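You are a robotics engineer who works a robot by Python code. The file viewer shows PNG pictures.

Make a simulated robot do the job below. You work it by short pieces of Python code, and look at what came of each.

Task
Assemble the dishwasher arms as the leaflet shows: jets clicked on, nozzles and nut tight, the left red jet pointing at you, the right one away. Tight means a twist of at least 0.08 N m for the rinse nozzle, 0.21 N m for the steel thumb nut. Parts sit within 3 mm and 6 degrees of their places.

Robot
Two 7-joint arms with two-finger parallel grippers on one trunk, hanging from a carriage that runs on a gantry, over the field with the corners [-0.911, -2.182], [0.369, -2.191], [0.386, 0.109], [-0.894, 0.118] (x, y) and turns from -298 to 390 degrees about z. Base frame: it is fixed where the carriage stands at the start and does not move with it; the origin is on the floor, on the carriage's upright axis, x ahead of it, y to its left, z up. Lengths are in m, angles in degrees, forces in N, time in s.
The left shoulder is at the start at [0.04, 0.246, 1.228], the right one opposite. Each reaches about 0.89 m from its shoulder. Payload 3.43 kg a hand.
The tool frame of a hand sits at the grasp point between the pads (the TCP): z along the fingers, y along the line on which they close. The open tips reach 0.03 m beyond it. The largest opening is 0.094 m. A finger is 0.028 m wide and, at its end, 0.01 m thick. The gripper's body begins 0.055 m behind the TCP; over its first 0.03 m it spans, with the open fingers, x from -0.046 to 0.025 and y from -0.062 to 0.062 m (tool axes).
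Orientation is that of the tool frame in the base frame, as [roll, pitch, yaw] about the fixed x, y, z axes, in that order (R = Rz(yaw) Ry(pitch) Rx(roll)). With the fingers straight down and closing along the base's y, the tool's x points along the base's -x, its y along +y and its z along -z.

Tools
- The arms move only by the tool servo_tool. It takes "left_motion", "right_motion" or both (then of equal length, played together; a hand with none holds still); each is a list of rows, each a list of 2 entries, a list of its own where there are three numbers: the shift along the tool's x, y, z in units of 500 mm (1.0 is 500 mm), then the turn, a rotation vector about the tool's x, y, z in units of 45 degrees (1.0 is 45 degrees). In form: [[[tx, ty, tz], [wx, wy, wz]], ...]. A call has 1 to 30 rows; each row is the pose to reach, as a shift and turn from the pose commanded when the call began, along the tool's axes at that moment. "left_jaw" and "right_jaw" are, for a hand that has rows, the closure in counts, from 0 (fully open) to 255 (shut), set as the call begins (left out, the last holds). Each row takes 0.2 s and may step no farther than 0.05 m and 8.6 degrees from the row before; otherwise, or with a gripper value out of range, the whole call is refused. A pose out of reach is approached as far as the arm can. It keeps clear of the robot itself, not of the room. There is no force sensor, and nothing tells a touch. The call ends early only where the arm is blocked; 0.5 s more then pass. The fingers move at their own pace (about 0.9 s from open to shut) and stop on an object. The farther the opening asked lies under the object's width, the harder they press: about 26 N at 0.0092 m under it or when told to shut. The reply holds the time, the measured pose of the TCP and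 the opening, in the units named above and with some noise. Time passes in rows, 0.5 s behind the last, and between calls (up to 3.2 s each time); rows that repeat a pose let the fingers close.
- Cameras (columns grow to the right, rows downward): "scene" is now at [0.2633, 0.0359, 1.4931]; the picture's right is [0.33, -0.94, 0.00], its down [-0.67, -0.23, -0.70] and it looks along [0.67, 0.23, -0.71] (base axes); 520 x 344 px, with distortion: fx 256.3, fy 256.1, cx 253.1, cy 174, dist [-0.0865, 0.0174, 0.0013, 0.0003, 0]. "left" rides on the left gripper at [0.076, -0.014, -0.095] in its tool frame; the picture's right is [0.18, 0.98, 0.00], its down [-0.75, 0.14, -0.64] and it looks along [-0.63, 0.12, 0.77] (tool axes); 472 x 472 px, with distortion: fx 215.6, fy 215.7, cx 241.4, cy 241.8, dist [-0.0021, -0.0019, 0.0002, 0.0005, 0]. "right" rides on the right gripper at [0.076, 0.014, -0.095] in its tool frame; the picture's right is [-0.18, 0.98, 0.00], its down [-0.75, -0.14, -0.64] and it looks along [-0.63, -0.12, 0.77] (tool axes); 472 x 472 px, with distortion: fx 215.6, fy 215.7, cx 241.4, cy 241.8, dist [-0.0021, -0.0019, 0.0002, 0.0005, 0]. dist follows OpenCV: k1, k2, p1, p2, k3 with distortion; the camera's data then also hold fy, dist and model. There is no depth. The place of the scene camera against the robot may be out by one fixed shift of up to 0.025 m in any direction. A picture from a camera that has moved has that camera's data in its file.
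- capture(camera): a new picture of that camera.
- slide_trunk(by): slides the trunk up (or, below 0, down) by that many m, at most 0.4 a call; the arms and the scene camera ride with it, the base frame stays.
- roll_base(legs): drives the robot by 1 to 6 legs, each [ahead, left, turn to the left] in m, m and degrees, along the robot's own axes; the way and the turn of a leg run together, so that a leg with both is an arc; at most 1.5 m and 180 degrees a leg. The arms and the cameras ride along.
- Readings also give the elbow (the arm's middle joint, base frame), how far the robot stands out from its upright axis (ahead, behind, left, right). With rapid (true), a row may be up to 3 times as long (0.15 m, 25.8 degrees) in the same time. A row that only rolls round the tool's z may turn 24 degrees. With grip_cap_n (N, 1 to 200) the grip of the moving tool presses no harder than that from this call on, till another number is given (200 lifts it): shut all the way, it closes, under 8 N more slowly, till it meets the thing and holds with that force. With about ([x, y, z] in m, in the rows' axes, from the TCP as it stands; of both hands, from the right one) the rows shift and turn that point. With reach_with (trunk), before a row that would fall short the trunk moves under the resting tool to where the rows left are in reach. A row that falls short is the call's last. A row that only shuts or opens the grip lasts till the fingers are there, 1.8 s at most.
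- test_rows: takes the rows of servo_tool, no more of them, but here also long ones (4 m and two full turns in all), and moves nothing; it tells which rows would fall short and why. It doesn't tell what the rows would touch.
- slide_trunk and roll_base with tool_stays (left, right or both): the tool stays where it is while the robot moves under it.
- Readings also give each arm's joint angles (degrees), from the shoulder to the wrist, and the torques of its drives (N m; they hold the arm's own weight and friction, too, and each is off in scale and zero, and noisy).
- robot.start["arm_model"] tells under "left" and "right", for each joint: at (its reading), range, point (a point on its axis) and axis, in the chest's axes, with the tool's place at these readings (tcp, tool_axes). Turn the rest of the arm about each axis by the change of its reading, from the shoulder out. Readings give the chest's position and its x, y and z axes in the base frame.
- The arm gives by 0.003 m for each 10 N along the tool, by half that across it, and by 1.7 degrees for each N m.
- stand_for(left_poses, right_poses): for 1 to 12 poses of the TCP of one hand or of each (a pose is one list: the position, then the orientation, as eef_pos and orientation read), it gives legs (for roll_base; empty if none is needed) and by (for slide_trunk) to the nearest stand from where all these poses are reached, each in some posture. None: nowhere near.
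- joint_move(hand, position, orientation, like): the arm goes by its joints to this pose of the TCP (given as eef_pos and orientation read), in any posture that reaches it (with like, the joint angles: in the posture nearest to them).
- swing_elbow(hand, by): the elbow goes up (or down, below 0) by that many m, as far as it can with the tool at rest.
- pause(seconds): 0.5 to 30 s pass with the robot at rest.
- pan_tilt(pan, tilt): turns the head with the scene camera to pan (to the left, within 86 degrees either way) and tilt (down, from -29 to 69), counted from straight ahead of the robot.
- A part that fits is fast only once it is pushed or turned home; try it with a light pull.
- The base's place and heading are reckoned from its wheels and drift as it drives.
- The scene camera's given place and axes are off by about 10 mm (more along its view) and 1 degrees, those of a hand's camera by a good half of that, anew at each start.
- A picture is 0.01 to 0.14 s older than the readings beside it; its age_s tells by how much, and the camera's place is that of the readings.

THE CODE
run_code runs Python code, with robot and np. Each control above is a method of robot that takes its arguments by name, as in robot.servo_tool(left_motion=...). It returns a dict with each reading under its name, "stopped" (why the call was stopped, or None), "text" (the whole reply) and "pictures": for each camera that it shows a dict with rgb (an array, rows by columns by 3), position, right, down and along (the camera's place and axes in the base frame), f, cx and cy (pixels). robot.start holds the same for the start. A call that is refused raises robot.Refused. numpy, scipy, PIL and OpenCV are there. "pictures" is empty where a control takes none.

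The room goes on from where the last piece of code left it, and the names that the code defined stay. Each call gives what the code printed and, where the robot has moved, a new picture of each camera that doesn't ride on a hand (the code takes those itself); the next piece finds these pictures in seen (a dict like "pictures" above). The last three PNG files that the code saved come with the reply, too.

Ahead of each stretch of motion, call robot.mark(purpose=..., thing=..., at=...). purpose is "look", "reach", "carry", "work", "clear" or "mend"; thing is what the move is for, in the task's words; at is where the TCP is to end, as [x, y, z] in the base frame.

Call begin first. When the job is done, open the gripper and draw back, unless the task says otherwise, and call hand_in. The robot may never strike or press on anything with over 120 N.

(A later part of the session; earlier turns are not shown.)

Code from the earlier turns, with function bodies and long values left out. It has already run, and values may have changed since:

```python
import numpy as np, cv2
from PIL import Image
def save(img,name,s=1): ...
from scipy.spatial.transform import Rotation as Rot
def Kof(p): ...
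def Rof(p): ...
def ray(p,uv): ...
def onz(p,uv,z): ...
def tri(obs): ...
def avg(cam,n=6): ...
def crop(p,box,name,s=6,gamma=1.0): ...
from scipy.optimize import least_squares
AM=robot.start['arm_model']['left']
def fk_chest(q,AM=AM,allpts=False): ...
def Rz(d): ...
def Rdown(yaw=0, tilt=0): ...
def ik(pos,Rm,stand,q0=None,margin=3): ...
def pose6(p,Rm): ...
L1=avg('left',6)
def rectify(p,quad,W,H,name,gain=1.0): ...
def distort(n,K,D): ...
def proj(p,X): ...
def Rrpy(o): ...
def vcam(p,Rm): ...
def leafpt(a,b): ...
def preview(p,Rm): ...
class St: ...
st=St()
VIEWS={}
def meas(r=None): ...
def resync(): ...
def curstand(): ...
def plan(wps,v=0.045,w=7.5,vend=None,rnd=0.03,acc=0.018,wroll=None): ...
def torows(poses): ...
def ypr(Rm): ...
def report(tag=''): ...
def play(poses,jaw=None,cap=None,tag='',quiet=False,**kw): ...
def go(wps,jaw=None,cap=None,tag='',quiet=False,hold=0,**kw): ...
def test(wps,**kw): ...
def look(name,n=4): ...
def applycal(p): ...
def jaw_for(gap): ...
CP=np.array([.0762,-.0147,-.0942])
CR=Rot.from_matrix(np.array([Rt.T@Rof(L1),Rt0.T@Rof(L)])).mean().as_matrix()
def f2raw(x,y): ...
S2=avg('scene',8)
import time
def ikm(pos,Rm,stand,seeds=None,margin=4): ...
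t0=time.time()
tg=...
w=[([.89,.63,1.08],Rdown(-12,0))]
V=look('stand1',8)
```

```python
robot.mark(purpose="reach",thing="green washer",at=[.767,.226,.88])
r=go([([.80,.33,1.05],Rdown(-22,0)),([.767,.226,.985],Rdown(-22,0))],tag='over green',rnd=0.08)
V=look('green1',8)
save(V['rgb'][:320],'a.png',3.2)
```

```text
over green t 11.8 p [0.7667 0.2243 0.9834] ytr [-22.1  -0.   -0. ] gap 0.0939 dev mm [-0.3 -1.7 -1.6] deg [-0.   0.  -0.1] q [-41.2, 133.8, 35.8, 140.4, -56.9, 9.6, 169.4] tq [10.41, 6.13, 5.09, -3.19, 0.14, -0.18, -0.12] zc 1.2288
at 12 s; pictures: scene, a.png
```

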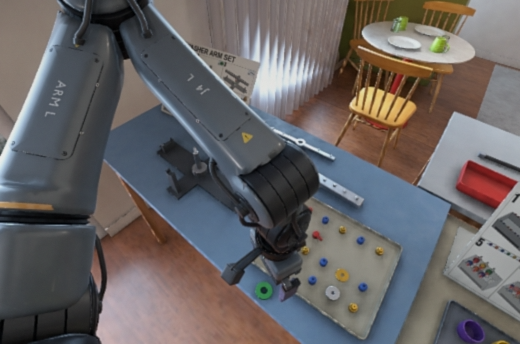

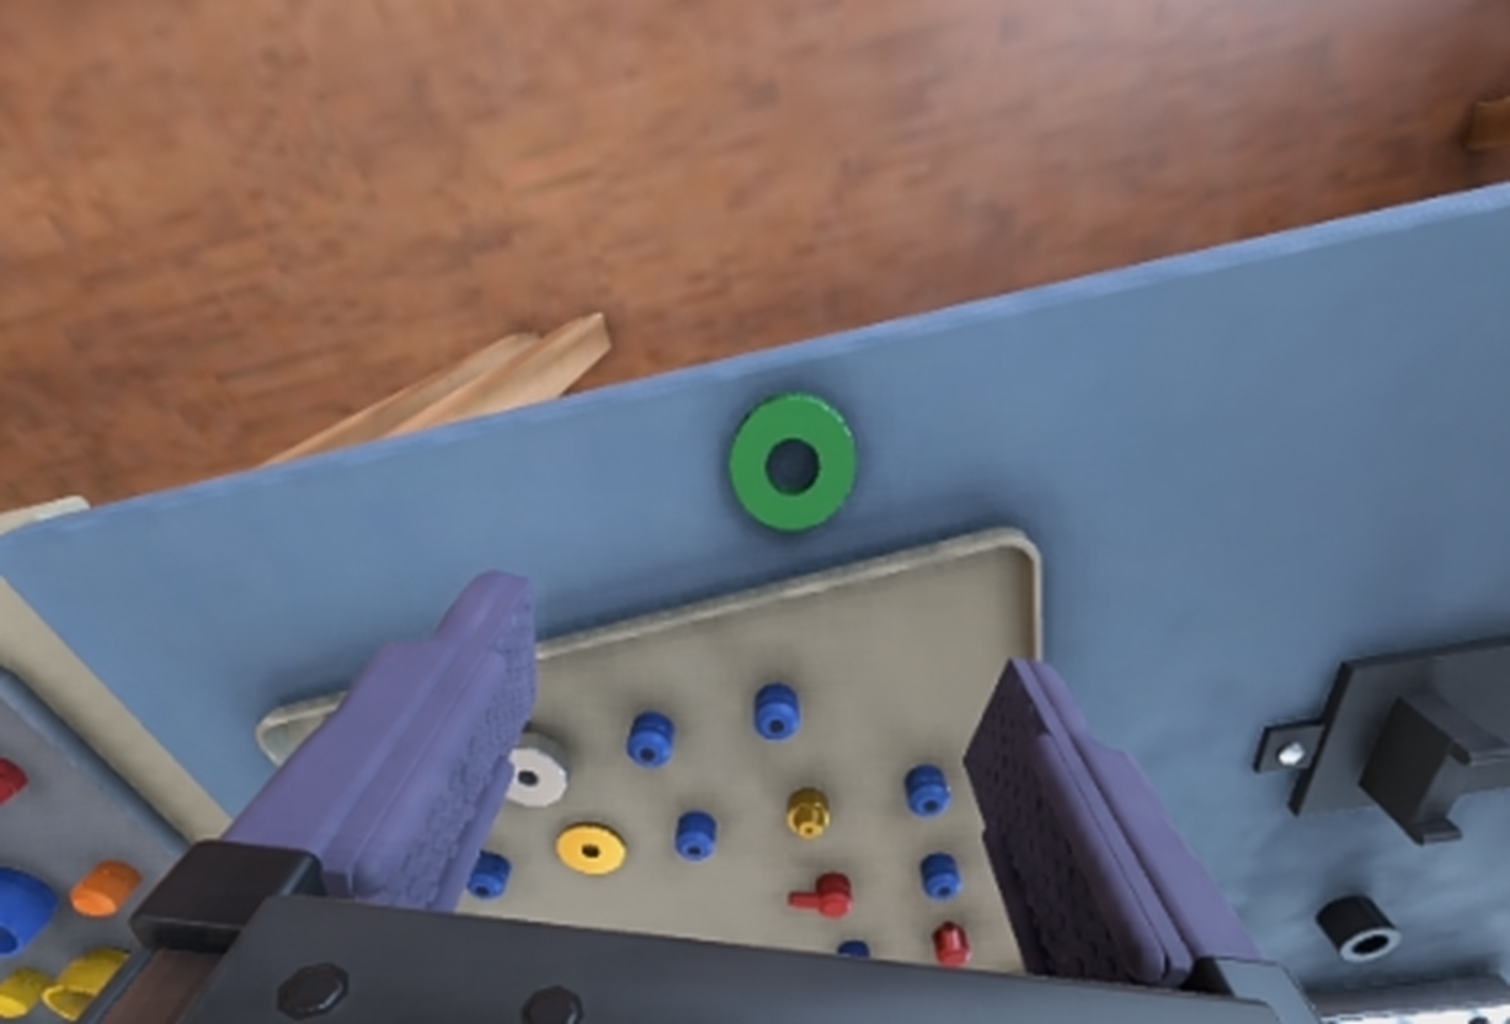

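```python
from PIL import ImageDraw
def zoom(p,c,h=20,s=10,gamma=1.0,marks=None,label=None,hw=None):
    """crop around raw pixel c; ticks give raw pixel coordinates"""
    hw=hw or h
    src=p['f32'] if 'f32' in p else p['rgb'].astype(np.float32)
    x0,y0=int(round(c[0]))-hw,int(round(c[1]))-h
    M=np.array([[1/s,0,x0],[0,1/s,y0]],float)
    im=cv2.warpAffine(src,M,(2*hw*s,2*h*s),flags=cv2.INTER_CUBIC|cv2.WARP_INVERSE_MAP)
    im=(255*np.clip(im/255,0,1)**gamma).astype(np.uint8);I=Image.fromarray(im);d=ImageDraw.Draw(I)
    step=10 if s>=4 else 20
    for x in range((x0//step+1)*step,x0+2*hw,step):
        d.line([((x-x0)*s,0),((x-x0)*s,8)],fill=(255,255,0));d.text(((x-x0)*s+2,8),str(x),fill=(255,255,0))
    for y in range((y0//step+1)*step,y0+2*h,step):
        d.line([(0,(y-y0)*s),(8,(y-y0)*s)],fill=(255,255,0));d.text((10,(y-y0)*s-5),str(y),fill=(255,255,0))
    for m in marks or []:
        col=m[1] if isinstance(m,tuple) and len(m)==2 and isinstance(m[1],str) else 'red'
        a=np.atleast_2d(m[0] if isinstance(m,tuple) and isinstance(m[1],str) else m)
        for u,v in a:
            X,Y=(u-x0)*s,(v-y0)*s
            if len(a)==1: d.line([(X-5,Y),(X+5,Y)],fill=col);d.line([(X,Y-5),(X,Y+5)],fill=col)
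            else: d.ellipse([X-.8,Y-.8,X+.8,Y+.8],fill=col)
    if label: d.text((30,2*h*s-14),label,fill=(255,255,255))
    return np.array(I)
def sheet(ims,n,name):
    ims=list(ims)
    while len(ims)%n: ims.append(np.zeros_like(ims[0]))
    save(np.vstack([np.hstack(ims[i:i+n]) for i in range(0,len(ims),n)]),name)
def blob(p,c,r=3,sign=-1,ch=None):
    g=p['f32'].mean(2) if ch is None else p['f32'][...,ch]
    c=np.array(c,float)
    for it in range(8):
        x0,y0=int(round(c[0])),int(round(c[1]));k=int(r)+2
        yy,xx=np.mgrid[y0-k:y0+k+1,x0-k:x0+k+1];a=sign*g[y0-k:y0+k+1,x0-k:x0+k+1]
        m=np.clip(r+.5-np.hypot(xx-c[0],yy-c[1]),0,1)
        mx=a[m>0.5].max();mn=np.percentile(a[m>0.5],20);wt=np.clip(a-(mn+.35*(mx-mn)),0,None)*m
        c=np.array([(wt*xx).sum(),(wt*yy).sum()])/wt.sum()
    return c
h2=lambda x,y:(x/2-.25,y/2-.25); h3=lambda x,y:(x/3.2-.34,y/3.2-.34)
OBS={}
def add(n,v,uv): OBS.setdefault(n,{})[v]=np.array(uv,float)
for n,a,b,rr in[('b1',(286,31),(777,725),3),('b2',(215,55),(648,746),3),('b3',(392,116),(928,803),2.7),('b4',(260,157),(694,850),2.5),('b6',(415,206),(940,890),2.3),('b5',(140,193),(482,885),2.3)]:
    add(n,'v1',blob(VIEWS['v1'],h2(*a),rr,-1,2));add(n,'green1',blob(VIEWS['green1'],h3(*b),rr,-1,2))
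add('b6','stand1',blob(VIEWS['stand1'],h3(40,605),2.7,-1,2))
add('b7','stand1',blob(VIEWS['stand1'],h3(27,708),2.5,-1,2));add('b7','v1',blob(VIEWS['v1'],h2(379,294),2.3,-1,2))
for n,a,b in[('washer',(204,174),(590,850)),('nut',(146,78),(528,777))]:
    add(n,'v1',blob(VIEWS['v1'],h2(*a),4.5));add(n,'green1',blob(VIEWS['green1'],h3(*b),4))
add('bolt','v1',blob(VIEWS['v1'],h2(601,96),6,1));add('bolt','green1',blob(VIEWS['green1'],h3(1290,753),5.5,1));add('bolt','stand1',blob(VIEWS['stand1'],h3(321,497),5.5,1))
add('black','v1',blob(VIEWS['v1'],h2(678,272),6.5));add('black','green1',blob(VIEWS['green1'],h3(1372,942),6))
ims=[]
for n,o in OBS.items():
    for v,uv in o.items(): ims.append(zoom(VIEWS[v],uv,14,8,.8,[uv],n+' '+v))
sheet(ims,7,'a.png')
for n,o in OBS.items():
    X,e=tri([(VIEWS[v],uv) for v,uv in o.items()]);print(n,X.round(4),e)
G=VIEWS['green1']
sheet([zoom(VIEWS['stand1'],(150,215),45,8,.6),zoom(VIEWS['stand1'],(330,235),45,8,.5)],2,'b.png')
```

```text
b1 [0.8437 0.2094 0.8616] [0.0003, 0.0003]
b2 [0.8467 0.1564 0.8619] [0.0004, 0.0004]
b3 [0.8976 0.2655 0.8614] [0.0005, 0.0005]
b4 [0.9036 0.1596 0.8618] [0.0003, 0.0003]
b6 [0.956  0.2688 0.8616] [0.0018, 0.001, 0.0022]
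b5 [0.9095 0.0537 0.8625] [0.0004, 0.0004]
b7 [1.0152 0.2207 0.8643] [0.0018, 0.0018]
washer [0.9067 0.1065 0.8491] [0.0004, 0.0004]
nut [0.8498 0.1034 0.8601] [0.0002, 0.0002]
bolt [0.9133 0.42   0.8474] [0.0022, 0.0012, 0.0018]
black [1.0421 0.4855 0.856 ] [0.001, 0.001]
at 12 s; pictures: a.png, b.png
```

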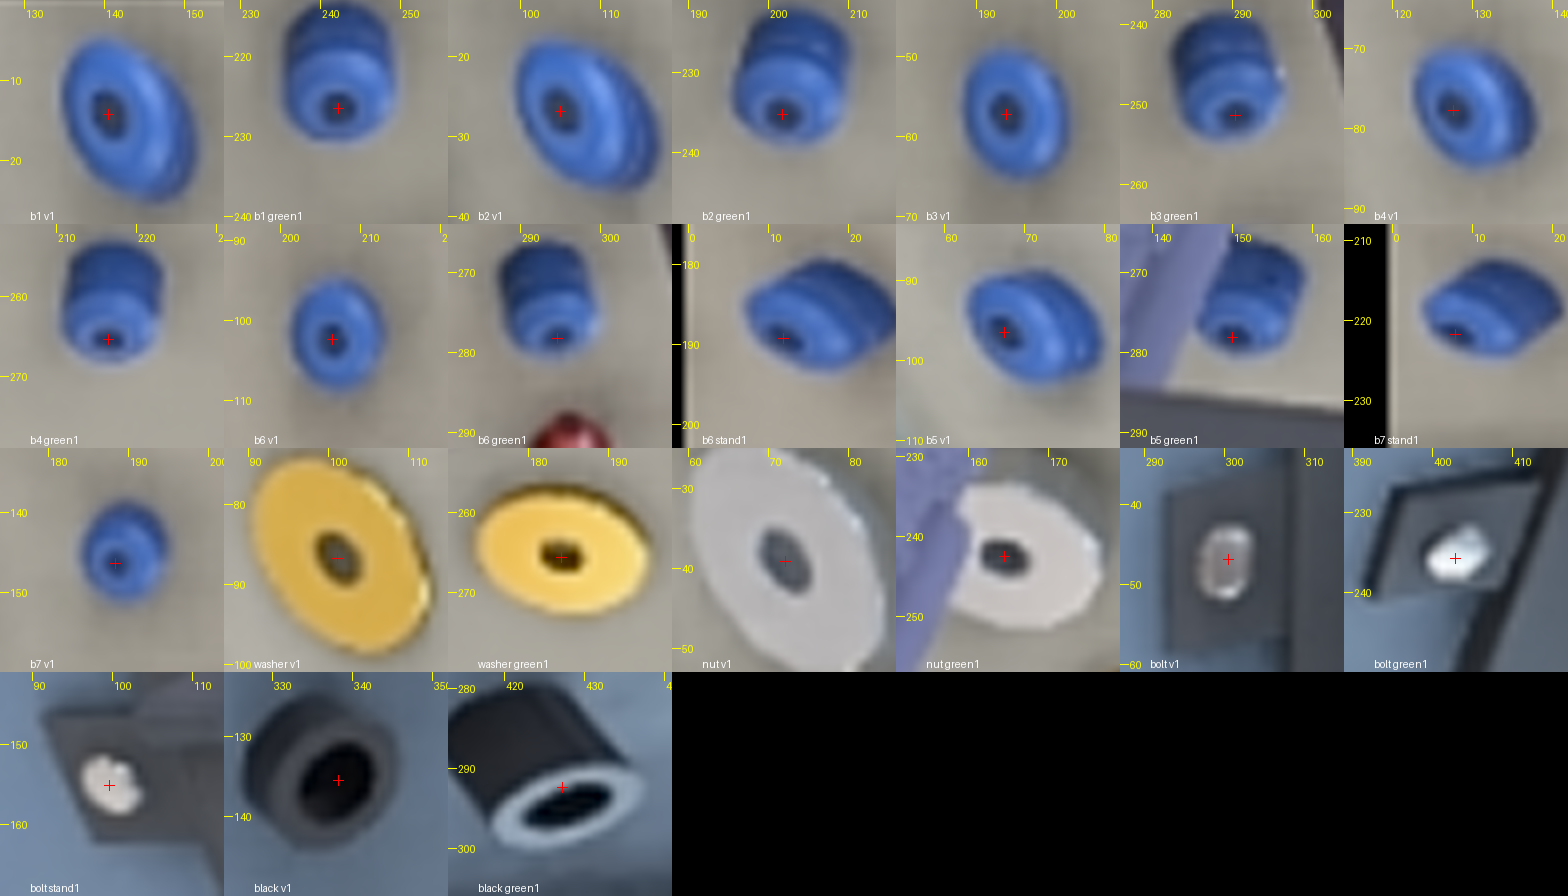

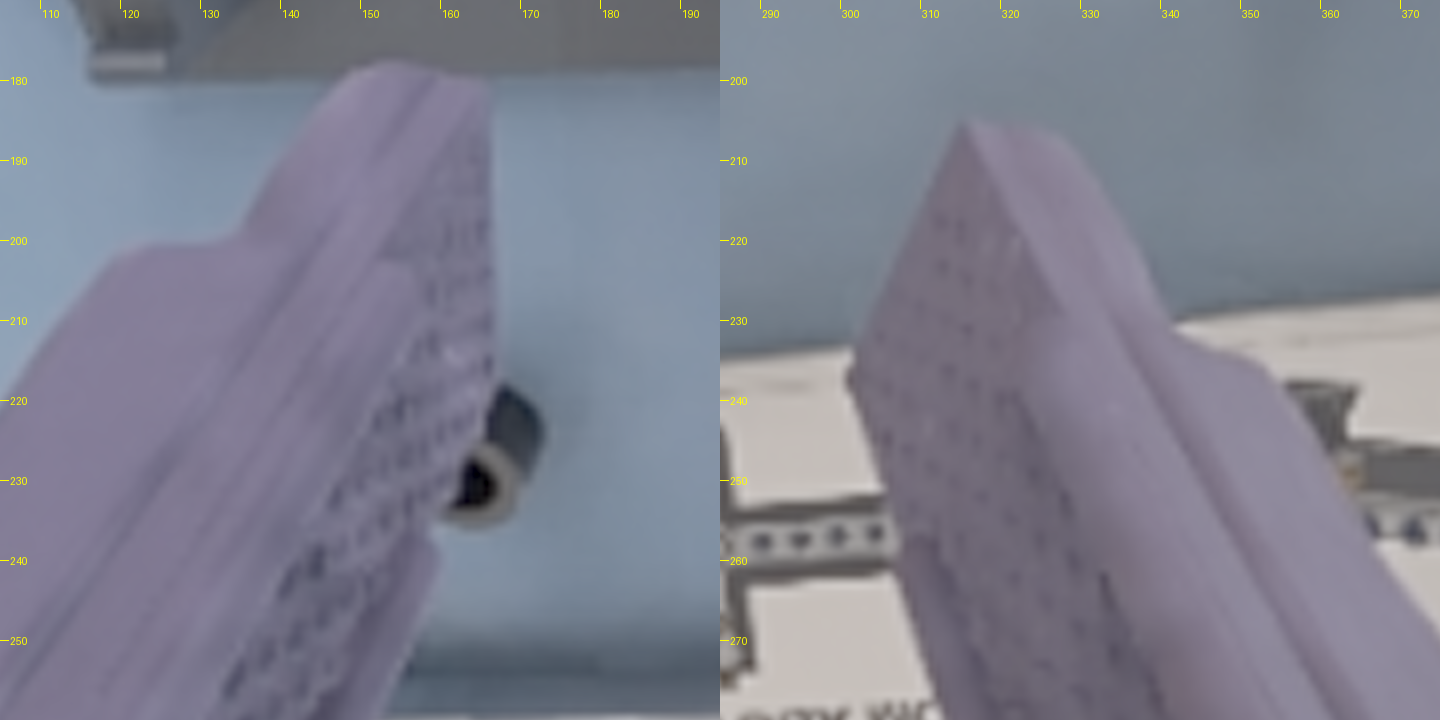

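```python
def toolcam(cp=None,cr=None):
    q=dict(L1);q['position']=CP if cp is None else cp;q['right'],q['down'],q['along']=(CR if cr is None else cr).T;return q
T=toolcam()
for w_ in(.014,.012):
    print(proj(T,[[w_,-.047,.03],[-w_,-.047,.03],[w_,.047,.03],[-w_,.047,.03]]).round(1).tolist())
add('black','green1',(426.1,294.8));add('black','v1',(338.0,135.5));add('black','stand1',(163.5,230.3))
A,B,C,D=VIEWS['v1'],VIEWS['stand1'],VIEWS['green1'],VIEWS['leaf']
sheet([zoom(A,(320,45),48,8,.6),zoom(B,(120,150),48,8,.6),zoom(C,(425,230),48,8,.6)],2,'a.png')
sheet([zoom(A,(425,130),48,8,.6),zoom(B,(260,245),48,8,.6),zoom(A,(350,180),48,8,1),zoom(B,(195,265),48,8,1)],2,'b.png')
sheet([zoom(D,(48,55),48,8,1),zoom(D,(135,65),48,8,.6)],2,'c.png')
```

```text
[[170.3, 180.3], [171.3, 218.2], [316.3, 205.1], [301.1, 237.7]]
[[170.4, 183.3], [171.3, 215.8], [315.1, 207.7], [302.1, 235.6]]
at 12 s; pictures: a.png, b.png, c.png
```

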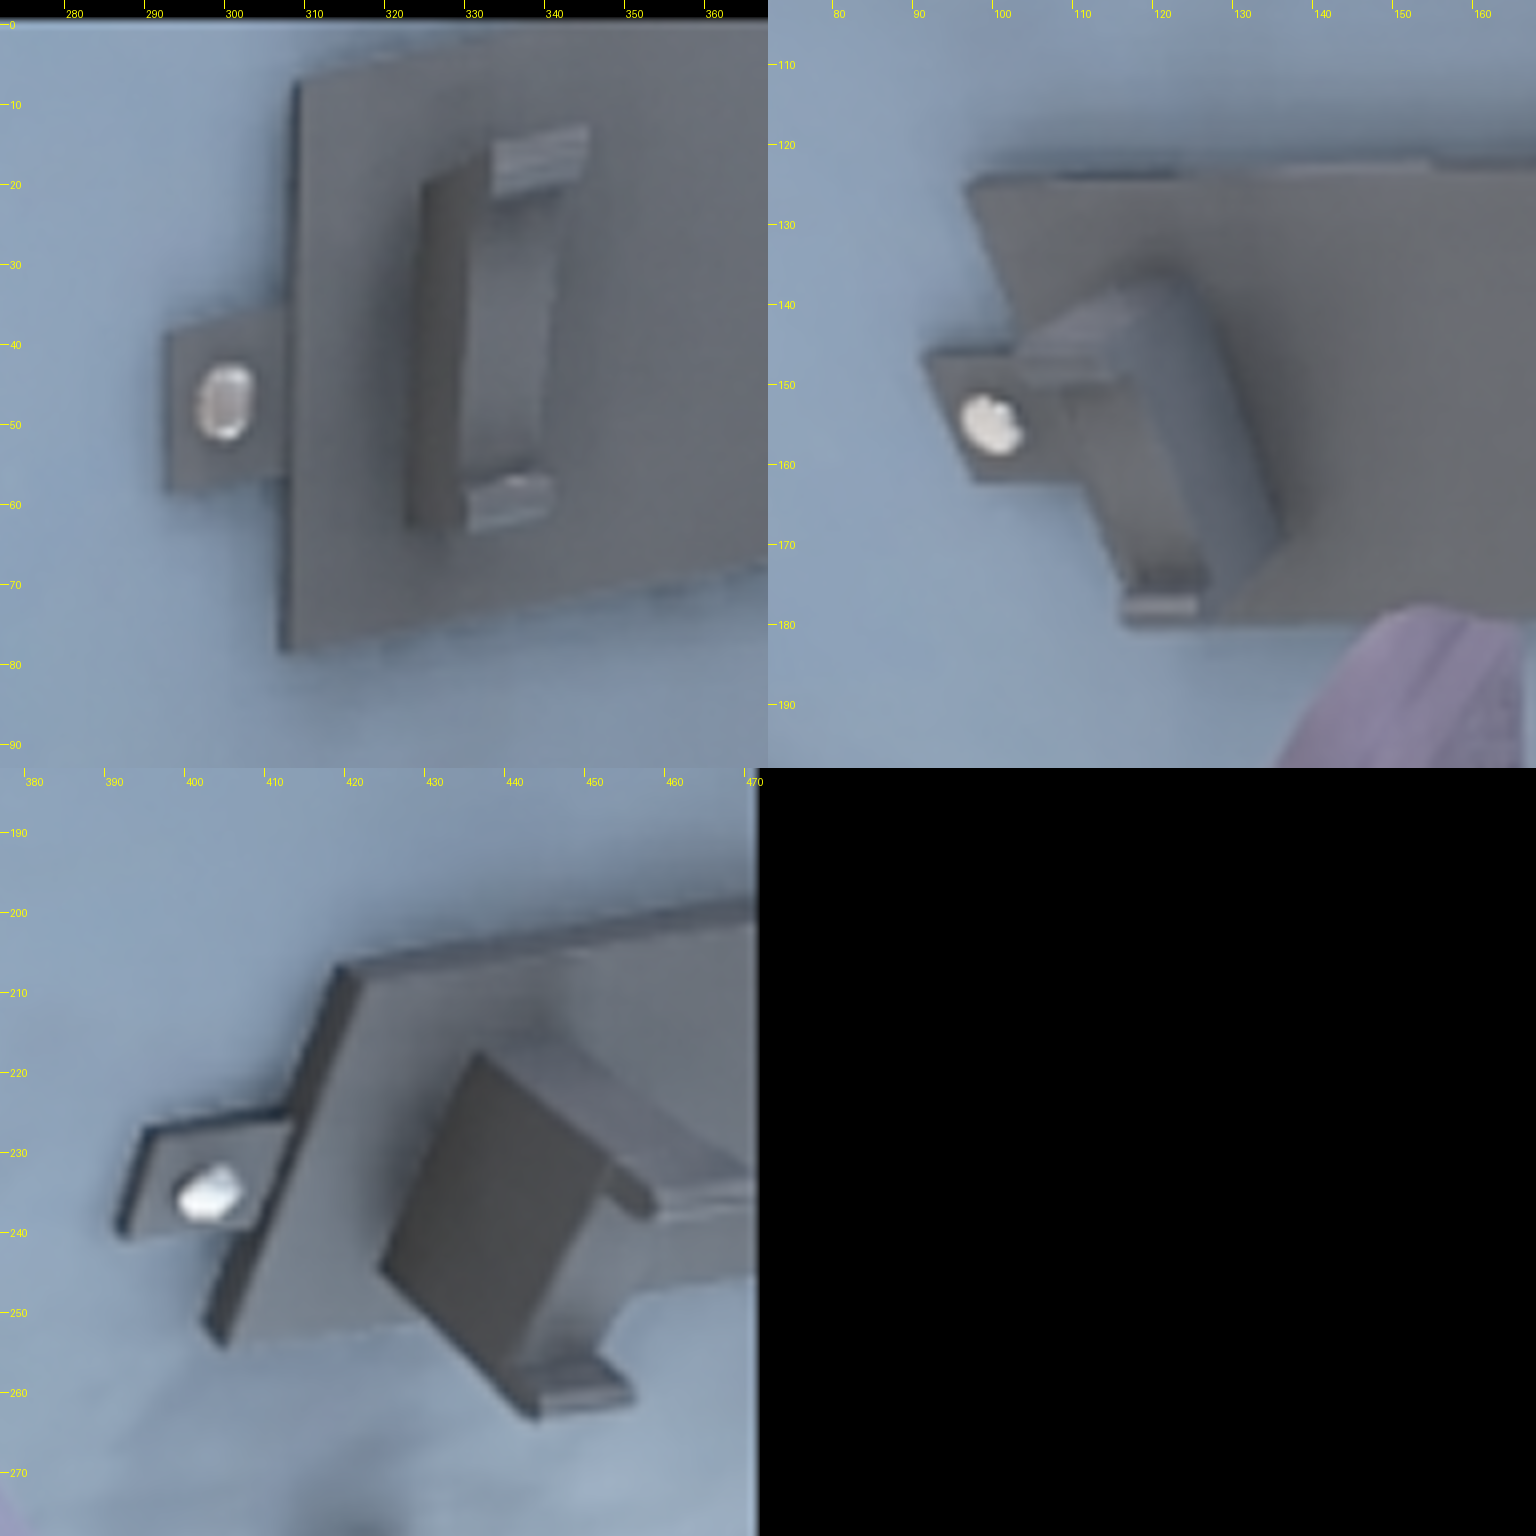

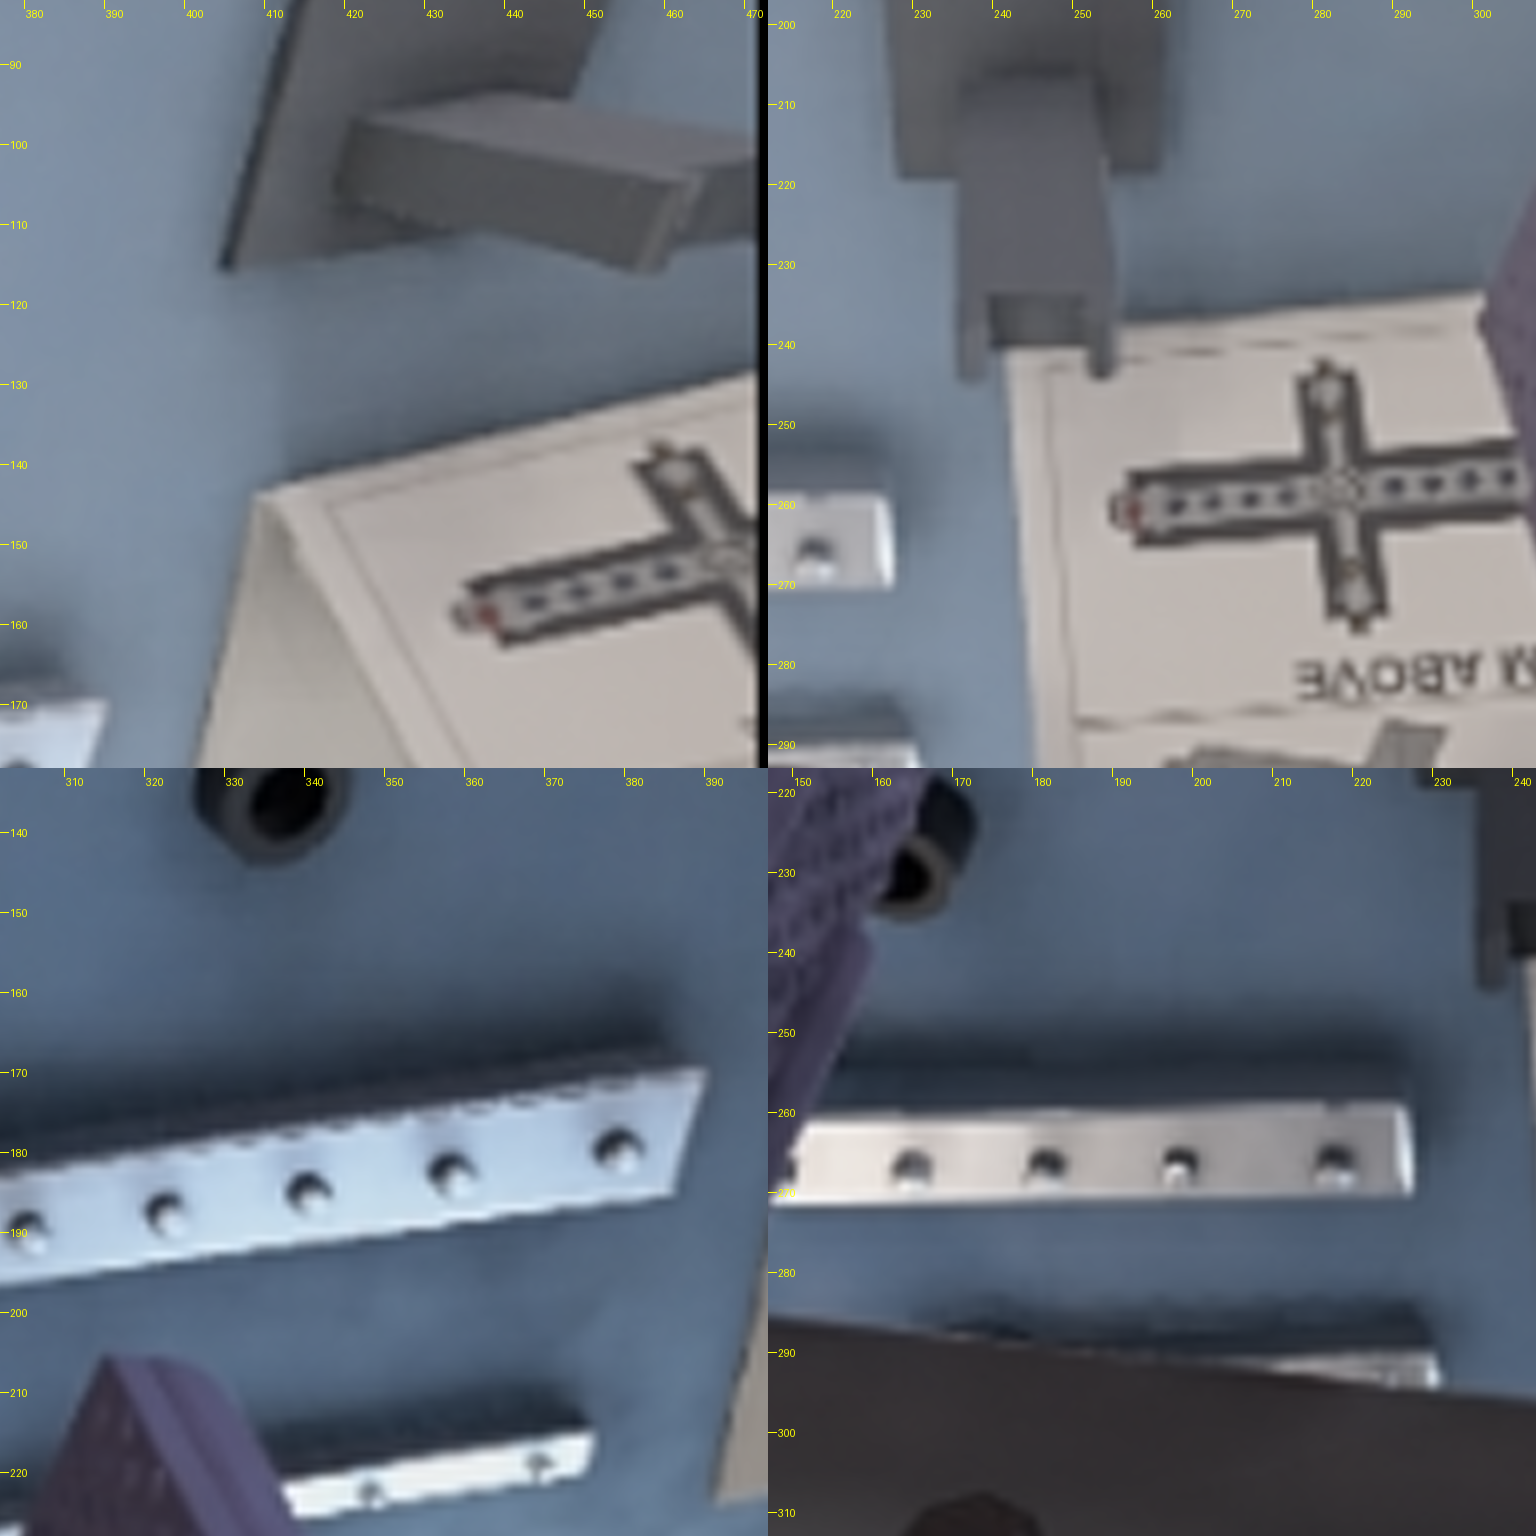

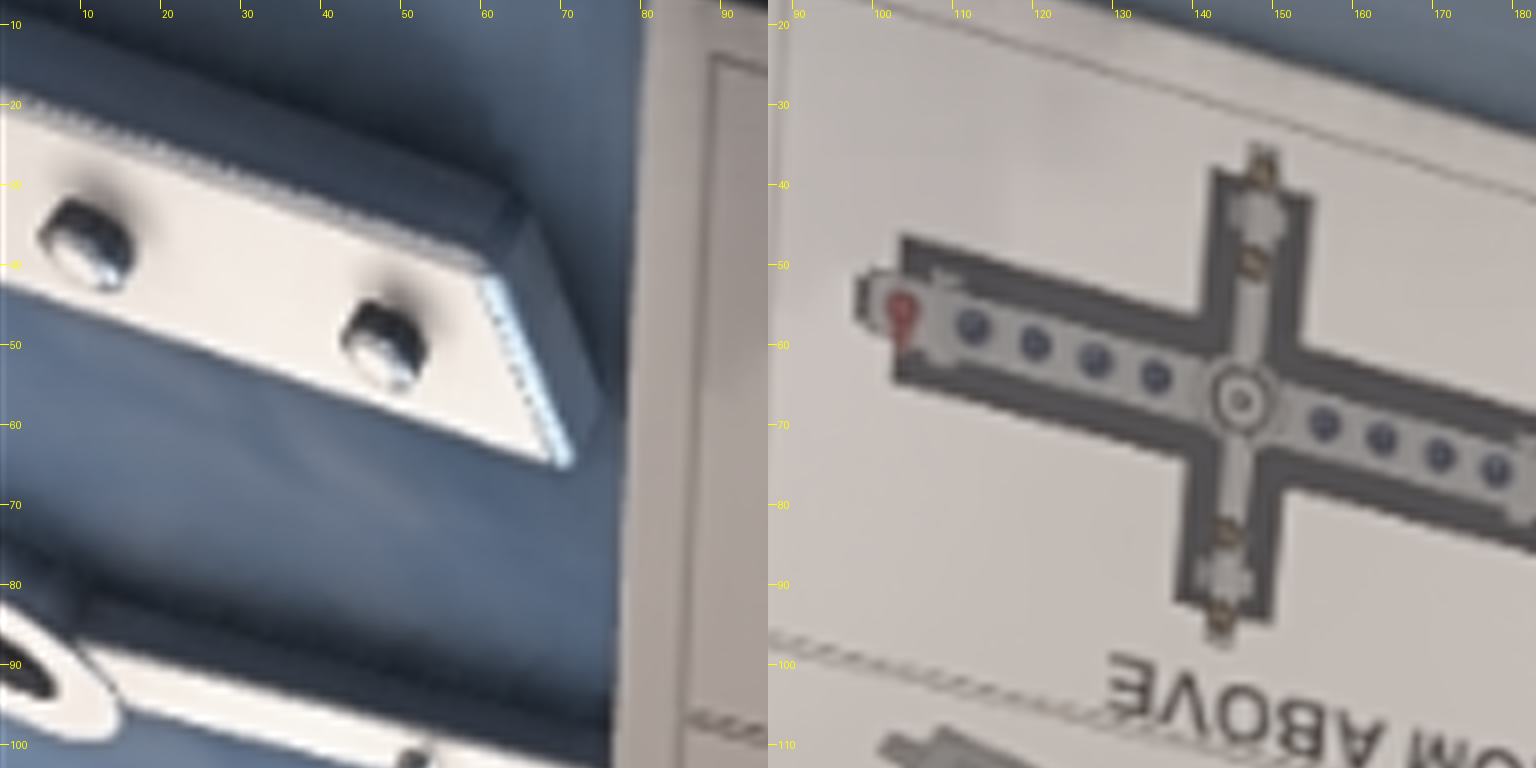

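```python
for n,o in dict(plA=dict(v1=(309.6,7.2),stand1=(96.5,125.1),green1=(422.5,209.0)),plB=dict(v1=(308.4,78.6),green1=(405.2,254.5)),plBb=dict(v1=(306.6,78.6),green1=(402.1,251.5)),
  fkA=dict(v1=(324.6,19.6),green1=(436.6,217.3)),fkB=dict(v1=(322.4,62.9),green1=(424.1,244.6)),plC=dict(v1=(406.2,115.7),stand1=(228.4,219.6)),
  armN=dict(v1=(390.2,169.6),stand1=(227,259),leaf=(61.9,41.4)),armF=dict(v1=(386.5,185.3),stand1=(227.7,270.5),leaf=(71.2,65.5))).items():
    for v,uv in o.items(): add(n,v,uv)
d1=[(536,602),(580,591),(623,581),(665,572)];d2=[(1176,505),(1213,502),(1250,499),(1287,496),(1394,486),(1432,483),(1470,480),(1508,477)];d3=[(973,327),(1035,343),(1095,359),(1156,376),(1323,423),(1382,438),(1439,454),(1496,469)]
for i in(0,3,4,7):
    if i<4:add(f'dot{i}','v1',(377+d1[i][0]/8,82+d1[i][1]/8))
    add(f'dot{i}','stand1',(212+(d2[i][0]-768)/8,197+d2[i][1]/8));add(f'dot{i}','leaf',(87+(d3[i][0]-768)/8,17+d3[i][1]/8))
add('icoW','stand1',blob(B,h3(1307,865),5,-1,2));add('icoW','leaf',blob(D,f2raw(553,543),6,-1,2))
add('icoRed','stand1',blob(B,h3(1249,828),2.5,-1,1));add('icoRed','leaf',blob(D,f2raw(596,612),3,-1,1))
TOOLOBS=[([.014,-.047,.03],(166.2,180.0)),([-.014,-.047,.03],(167,216.8)),([.014,.047,.03],(315.5,204.8)),([-.014,.047,.03],(300.7,237.2))]
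CP0=np.array([.076,-.014,-.095]);CR0=CR.copy()
def ba(usetool=True,sp=0.0005,sr=0.07,free_f=False,verbose=True,skip=()):
    names=[n for n in OBS if len(OBS[n])>1 and n not in skip];vs=sorted({v for n in names for v in OBS[n]})
    X0=np.array([tri([(VIEWS[v],uv) for v,uv in OBS[n].items()])[0] for n in names])
    K=Kof(L1);Dd=np.array(L1['dist'])
    def un(x): return x[:3],x[3:6],x[6],x[7:7+6*len(vs)].reshape(-1,6),x[7+6*len(vs):].reshape(-1,3)
    def f(x,det=False):
        dp,dr,df,dv,X=un(x);cp=CP0+dp;cr=CR0@Rot.from_rotvec(dr).as_matrix();res=[];Kk=K.copy();Kk[0,0]*=1+df;Kk[1,1]*=1+df;lab=[]
        for j,v in enumerate(vs):
            p=VIEWS[v];Rm=Rot.from_rotvec(dv[j,3:]).as_matrix()@p['Rt'];pos=p['tcp']+dv[j,:3]+Rm@cp
            idx=[i for i,n in enumerate(names) if v in OBS[n]]
            Y=(X[idx]-pos)@(Rm@cr);e=distort(Y[:,:2]/Y[:,2:],Kk,Dd)-np.array([OBS[names[i]][v] for i in idx]);res.append(e.ravel()/0.3);lab+=[(names[i],v,e[k].round(1)) for k,i in enumerate(idx)]
        if usetool:
            Y=(np.array([t[0] for t in TOOLOBS])-cp)@cr;e=distort(Y[:,:2]/Y[:,2:],Kk,Dd)-np.array([t[1] for t in TOOLOBS]);res.append(e.ravel()/0.4);lab+=[('tool',k,e[k].round(1)) for k in range(len(e))]
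        res+=[dp/0.004,np.degrees(dr)/0.5,[df/(0.02 if free_f else 1e-5)],dv[:,:3].ravel()/sp,np.degrees(dv[:,3:]).ravel()/sr]
        return lab if det else np.concatenate(res)
    s=least_squares(f,np.r_[np.zeros(7+6*len(vs)),X0.ravel()],x_scale=1e-3,loss='soft_l1',f_scale=2)
    dp,dr,df,dv,X=un(s.x);sd=np.sqrt(np.diag(np.linalg.inv(s.jac.T@s.jac)))
    print('cost',round(s.cost,1),'dp mm',(dp*1e3).round(2),'+-',(sd[:3]*1e3).round(2),'dr',np.degrees(dr).round(2),'+-',np.degrees(sd[3:6]).round(2),'df',round(df,4))
    if verbose:
        for j,v in enumerate(vs): print(' ',v,(dv[j,:3]*1e3).round(1),np.degrees(dv[j,3:]).round(2))
        print([l for l in f(s.x,True) if np.abs(l[2]).max()>0.55 or l[0]=='tool'])
    return CP0+dp,CR0@Rot.from_rotvec(dr).as_matrix(),dict(zip(names,X)),dict(zip(vs,dv))
np.set_printoptions(suppress=True,linewidth=200)
_=ba(False);_=ba(True,free_f=True);cp,cr,XS,DV=ba(True)
for n,X in XS.items(): print(n,X.round(4))
```

```text
cost 32.0 dp mm [-2.42  2.69  0.48] +- [3.18 3.57 2.49] dr [-0.09  0.16  0.2 ] +- [0.17 0.16 0.11] df 0.0
  green1 [-0.1  1.  -0.2] [0.03 0.01 0.15]
  leaf [-0.   0.2  0.1] [-0.02 -0.01  0.07]
  stand1 [-0.4 -0.7 -0.2] [ 0.    0.04 -0.18]
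  v1 [ 0.6 -0.4  0.3] [-0.05 -0.04 -0.06]
[('black', 'green1', array([ 0.8, -0.4])), ('black', 'v1', array([-0.3,  1.1])), ('armF', 'v1', array([-0.1, -0.7]))]
cost 42.8 dp mm [-0.91  0.66  3.  ] +- [0.95 0.4  1.14] dr [-0.11  0.11  0.3 ] +- [0.17 0.14 0.09] df 0.0017
  green1 [-0.1  1.2 -0.3] [0.03 0.02 0.15]
  leaf [-0.5  0.2 -0.2] [-0.03  0.03  0.06]
  stand1 [-0.  -0.4  0. ] [ 0.03  0.   -0.18]
  v1 [ 0.7 -0.6  0.5] [-0.06 -0.04 -0.08]
[('black', 'green1', array([ 0.8, -0.4])), ('armF', 'leaf', array([-0.1,  0.6])), ('black', 'v1', array([-0.3,  1. ])), ('armF', 'v1', array([-0.1, -0.6])), ('tool', 0, array([-0.1, -0.5])), ('tool', 1, array([0.7, 1.5])), ('tool', 2, array([-0. , -0.6])), ('tool', 3, array([-0.5,  0.3]))]
cost 42.8 dp mm [-1.05  0.68  3.18] +- [0.45 0.39 0.44] dr [-0.11  0.11  0.29] +- [0.17 0.14 0.08] df 0.0
  green1 [-0.1  1.1 -0.3] [0.03 0.01 0.15]
  leaf [-0.5  0.2 -0.1] [-0.03  0.02  0.06]
  stand1 [-0.  -0.4  0. ] [ 0.03  0.01 -0.18]
  v1 [ 0.7 -0.6  0.5] [-0.06 -0.04 -0.08]
[('black', 'green1', array([ 0.8, -0.4])), ('armF', 'leaf', array([-0.1,  0.6])), ('black', 'v1', array([-0.3,  1. ])), ('armF', 'v1', array([-0.1, -0.7])), ('tool', 0, array([-0.1, -0.5])), ('tool', 1, array([0.7, 1.5])), ('tool', 2, array([-0. , -0.6])), ('tool', 3, array([-0.5,  0.3]))]
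b1 [0.8467 0.2117 0.858 ]
b2 [0.8496 0.1584 0.8582]
b3 [0.9009 0.2678 0.8584]
b4 [0.9066 0.1617 0.8586]
b6 [0.9579 0.271  0.8589]
b5 [0.9121 0.0556 0.859 ]
b7 [1.0175 0.2206 0.8589]
washer [0.9095 0.1085 0.8457]
nut [0.8525 0.1054 0.8564]
bolt [0.9158 0.4225 0.8451]
black [1.0467 0.4858 0.8576]
plA [0.8765 0.4353 0.8438]
plB [0.9554 0.4355 0.8444]
plBb [0.9555 0.4346 0.8378]
fkA [0.8922 0.4559 0.8453]
fkB [0.9394 0.4559 0.8451]
plC [1.0362 0.6041 0.8451]
armN [1.1276 0.5957 0.8554]
armF [1.158  0.5949 0.8574]
dot0 [1.1052 0.6665 0.8827]
dot3 [1.1033 0.6925 0.8824]
dot4 [1.1011 0.7172 0.883 ]
dot7 [1.0986 0.7433 0.8834]
icoW [1.1049 0.9175 0.9182]
icoRed [1.0957 0.8919 0.8979]
at 12 s; pictures: none, as the robot has not moved
```

```python
CP,CR=cp,cr
for v in VIEWS.values(): applycal(v)
def circ(c,r,n=60,Rm=None):
    a=np.linspace(0,2*np.pi,n,endpoint=False);P_=np.c_[r*np.cos(a),r*np.sin(a),0*a]
    return np.array(c)+(P_ if Rm is None else P_@Rm.T)
def samp(g,uv):
    uv=np.asarray(uv,np.float32);sh=uv.shape[:-1];uv=uv.reshape(1,-1,2) if uv.size<60000 else uv
    o=cv2.remap(g.astype(np.float32),uv[...,0],uv[...,1],cv2.INTER_CUBIC,borderMode=cv2.BORDER_REPLICATE);return o.reshape(sh+g.shape[2:])
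def fitcirc(p,g,c,r,sign=-1,span=.003,arc=None,fixr=False,it=3):
    """horizontal circle at height c[2]; g scalar image; sign -1: g falls going outward. arc: mask fn of angle(deg)"""
    c=np.array(c,float);a=np.radians(np.arange(0,360,5.))
    if arc is not None: a=a[arc(np.degrees(a))]
    u=np.c_[np.cos(a),np.sin(a),0*a]
    for k in range(it):
        t=np.linspace(-span,span,41);X=c+u[:,None,:]*(r+t)[None,:,None]
        pr=samp(g,proj(p,X));d=sign*np.gradient(pr,axis=1);d=np.clip(d,0,None);mx=d.max(1)
        j=d.argmax(1);win=np.abs(np.arange(41)[None]-j[:,None])<12;wt=np.clip(d-.5*mx[:,None],0,None)*win
        ok=mx>0.25*np.median(mx);te=(wt*t).sum(1)/np.maximum(wt.sum(1),1e-9)
        E=(c+u*(r+te)[:,None])[ok,:2]
        s=least_squares(lambda x:(np.hypot(*(E-x[:2]).T)-(r if fixr else x[2]))*1e3,np.r_[c[:2],r],loss='soft_l1',f_scale=.2,x_scale=1e-3)
        c[:2]=s.x[:2];r=r if fixr else s.x[2]
    return c,r,float(np.sqrt(np.mean(s.fun**2)))
G=VIEWS['green1'];f=G['f32'];g=f[...,1]-f[...,2]
c0=onz(G,h3(793,463),.844)
co=fitcirc(G,g,c0,.02,-1,.005);ci=fitcirc(G,g,c0,.009,1,.004);print(co,ci)
print('tray edge',[onz(G,h3(*u),.850).round(3) for u in[(700,603),(850,562),(1000,530)]])
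B=VIEWS['stand1']
sheet([zoom(G,(247,145),32,12,.8,[proj(G,circ(co[0],co[1])),proj(G,circ(ci[0],ci[1])),(proj(G,circ(ci[0]-[0,0,.006],ci[1])),'yellow')]),zoom(B,(245,162),32,12,.8)],2,'a.png')
sheet([zoom(VIEWS['v1'],(440,32),32,12,.8),zoom(S2,(198,160),32,12,.8)],2,'b.png')
```

```text
(array([0.7579631 , 0.23371189, 0.844     ]), np.float64(0.02023938448222813), 0.2494872259561155) (array([0.75795503, 0.23375433, 0.844     ]), np.float64(0.008108500870331431), 0.25477677366492274)
tray edge [array([0.795, 0.193, 0.85 ]), array([0.791, 0.247, 0.85 ]), array([0.79 , 0.297, 0.85 ])]
at 12 s; pictures: a.png, b.png
```

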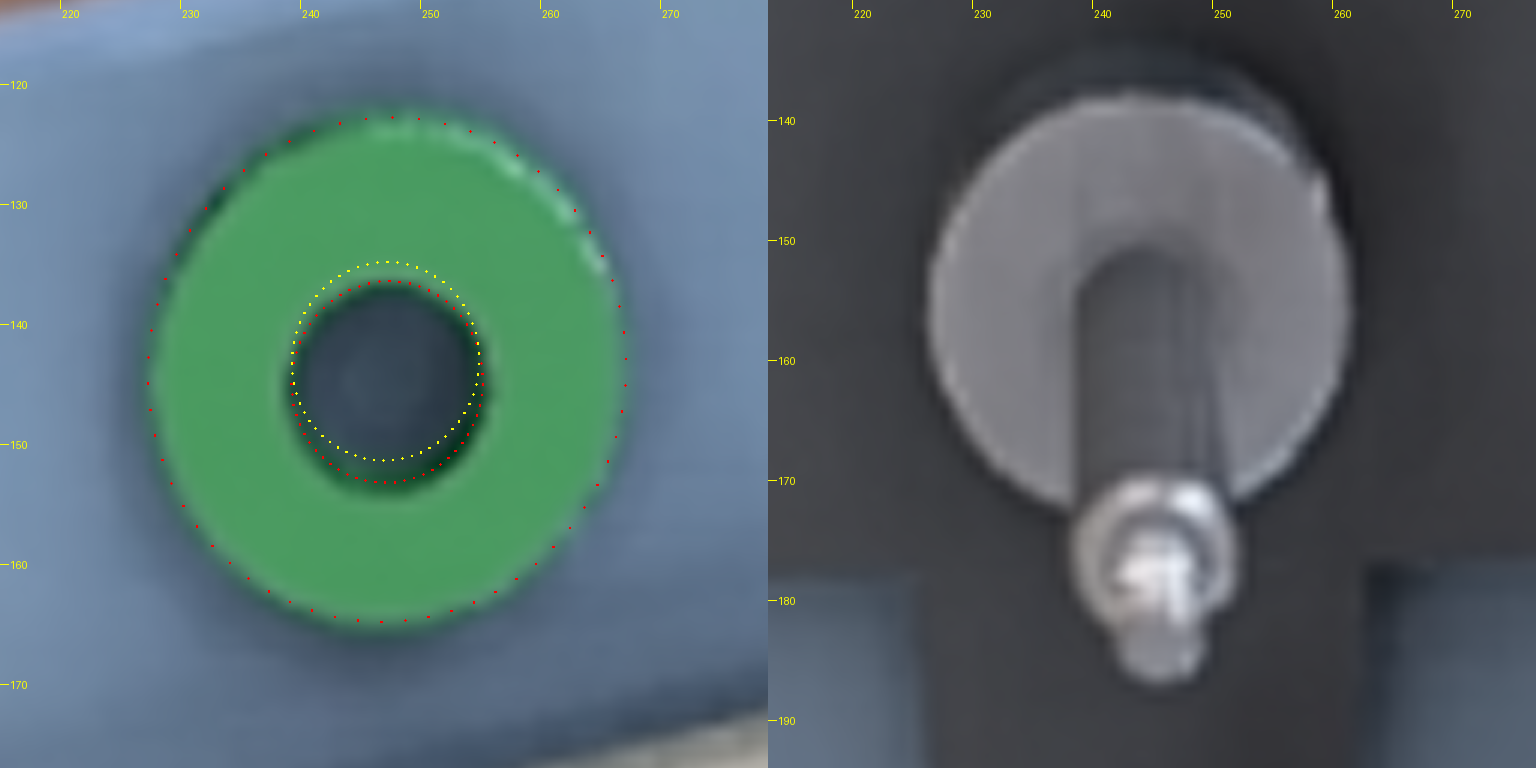

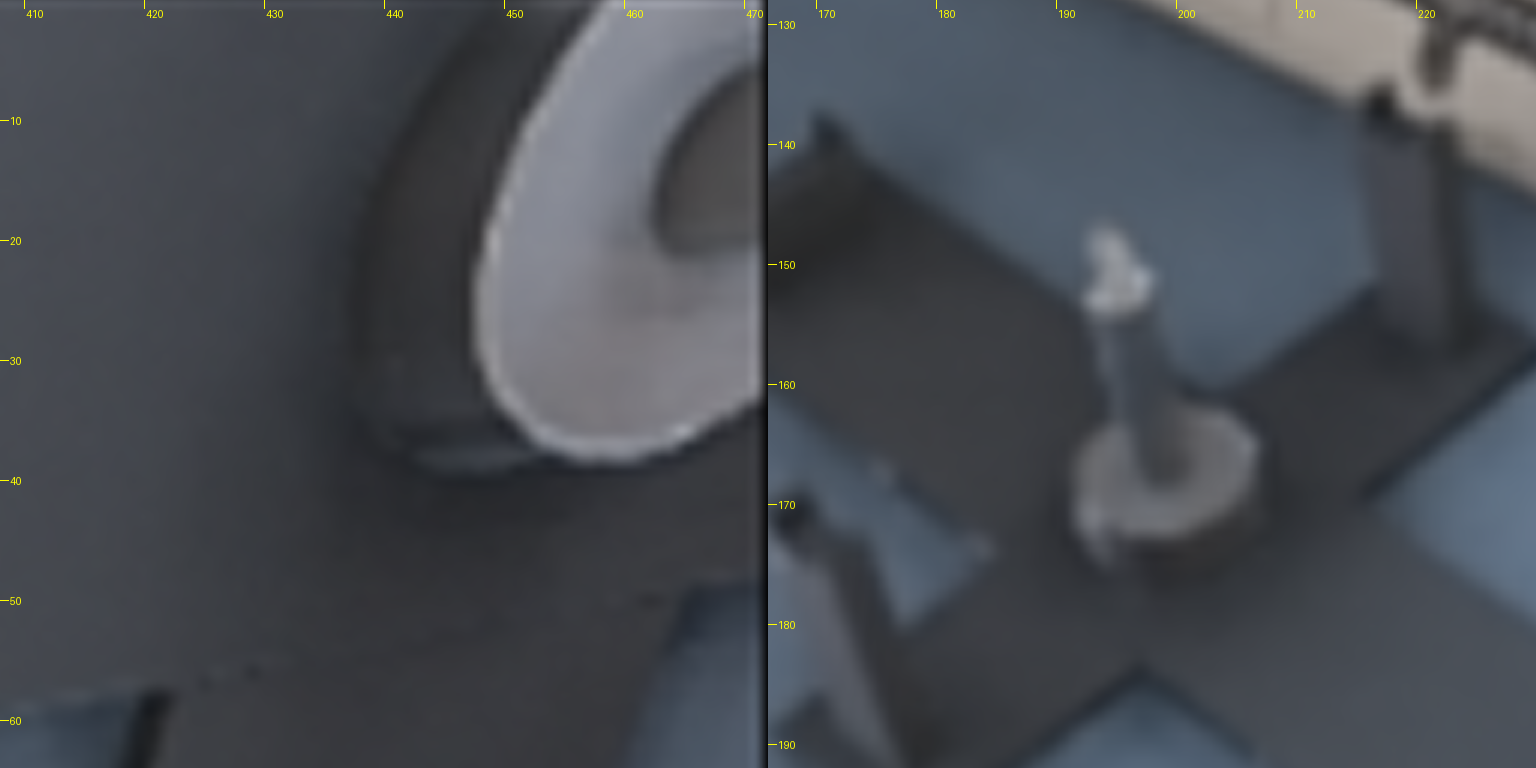

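```python
cs=[onz(B,h3(*u),.8445) for u in[(312,401),(1253,378),(693,133),(862,127)]]
print(np.round(cs,4)); print('bolts',onz(B,blob(B,h3(321,497),5.5,1),.8455),onz(B,blob(B,h3(1245,474),5.5,1),.8455))
g=B['f32'].mean(2)
for z in(.860,.865,.870):
    c,rr,e=fitcirc(B,g,onz(B,(243.8,155.3),z),.024,-1,.004,arc=lambda a:(a>35)&(a<325));print(z,c.round(4),round(rr,4),e)
A=VIEWS['v1']
for z in(.860,.865,.870):
    c,rr,e=fitcirc(A,A['f32'].mean(2),[.9157,.629,z],.024,-1,.006,arc=lambda a:(a>240)|(a<0.1),fixr=True);print('v1',z,c.round(4),round(rr,4),e)
def zat(p,uv,xy):
    o,d=ray(p,uv);t=(np.array(xy)-o[:2])@d[:2]/(d[:2]@d[:2]);return (o+t*d).round(4)
for nm,uv,uv2 in[('flange',(243.8,155.3),(199,167)),('shoulder',(245.2,176.5),(195.2,151.8)),('tip',(245.6,183.6),(194,147.8))]:
    print(nm,zat(B,uv,[.9157,.629]),zat(S2,uv2,[.9157,.629]),tri([(B,uv),(S2,uv2)]))
```

```text
[[0.8769 0.4368 0.8445]
 [0.8797 0.835  0.8445]
 [0.798  0.6068 0.8445]
 [0.798  0.6657 0.8445]]
bolts [0.91642783 0.42311552 0.8455    ] [0.91795507 0.8474994  0.8455    ]
0.86 [0.9201 0.6353 0.86  ] 0.0248 0.2787451512745638
0.865 [0.9185 0.6353 0.865 ] 0.0244 0.2715174775099652
0.87 [0.9168 0.6352 0.87  ] 0.0241 0.27143771216743434
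v1 0.86 [0.9121 0.6297 0.86  ] 0.024 2.659862069843509
v1 0.865 [0.9162 0.6368 0.865 ] 0.024 0.22639591527736666
v1 0.87 [0.9161 0.6334 0.87  ] 0.024 0.21092694838551596
flange [0.9155 0.635  0.8688] [0.9132 0.6305 0.8825] (array([0.9140868 , 0.63458494, 0.87766514]), [0.0015, 0.0015])
shoulder [0.9154 0.6352 0.94  ] [0.9122 0.6311 0.9509] (array([0.91359337, 0.63499648, 0.94660209]), [0.0009, 0.0009])
tip [0.9154 0.6352 0.9582] [0.9114 0.6316 0.9677] (array([0.91316007, 0.63507791, 0.9640376 ]), [0.0004, 0.0004])
at 12 s; pictures: none, as the robot has not moved
```

```python
resync()
w=[([.7575,.2337,.893],Rdown(-19,0))]
test(w+[([.7575,.2337,.8695],Rdown(-17,0))])
robot.mark(purpose="reach",thing="green washer",at=[.758,.234,.8695])
r=go(w,jaw=jaw_for(.054),tag='green pre',v=.03,acc=.012)
V=look('green2',6)
f=V['f32'];g=f[...,1]-f[...,2]
ci=fitcirc(V,g,[.758,.2337,.843],.008,1,.004);co=fitcirc(V,g,ci[0],.02,-1,.003,arc=lambda a:(a>100)&(a<250));print(ci,co)
print(tri([(V,proj(V,ci[0])),(G,proj(G,[0.75796,0.23373,.844]))]))
T=toolcam();hg=V['gap']/2
tips=lambda hg:np.array([[.014,-hg,.03],[-.014,-hg,.03],[.014,hg,.03],[-.014,hg,.03]])
sheet([zoom(V,(242,205),64,8,.8,[proj(V,circ(ci[0],ci[1])),proj(V,circ(co[0],co[1]))]+list(proj(T,tips(hg))),hw=90)],1,'a.png')
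```

```text
4 rows: every row is in reach
green pre t 13.2 p [0.7585 0.234  0.8932] ytr [-19.3  -0.1  -0.1] gap 0.0541 dev mm [1.  0.3 0.2] deg [-0.1  0.1 -0.3] q [-56.5, 136.0, 30.9, 136.7, -49.5, -6.0, 168.8] tq [11.36, 5.33, 5.03, -0.6, 0.12, -0.07, -0.12] zc 1.2288 
(array([0.7569953 , 0.23538663, 0.843     ]), np.float64(0.007229945592494532), 0.9881589012553191) (array([0.75450104, 0.23582516, 0.843     ]), np.float64(0.018624648546010425), 0.10459667931167943)
(array([0.76029373, 0.23419539, 0.83631421]), [0.0007, 0.0007])
at 13 s; pictures: scene, a.png
```

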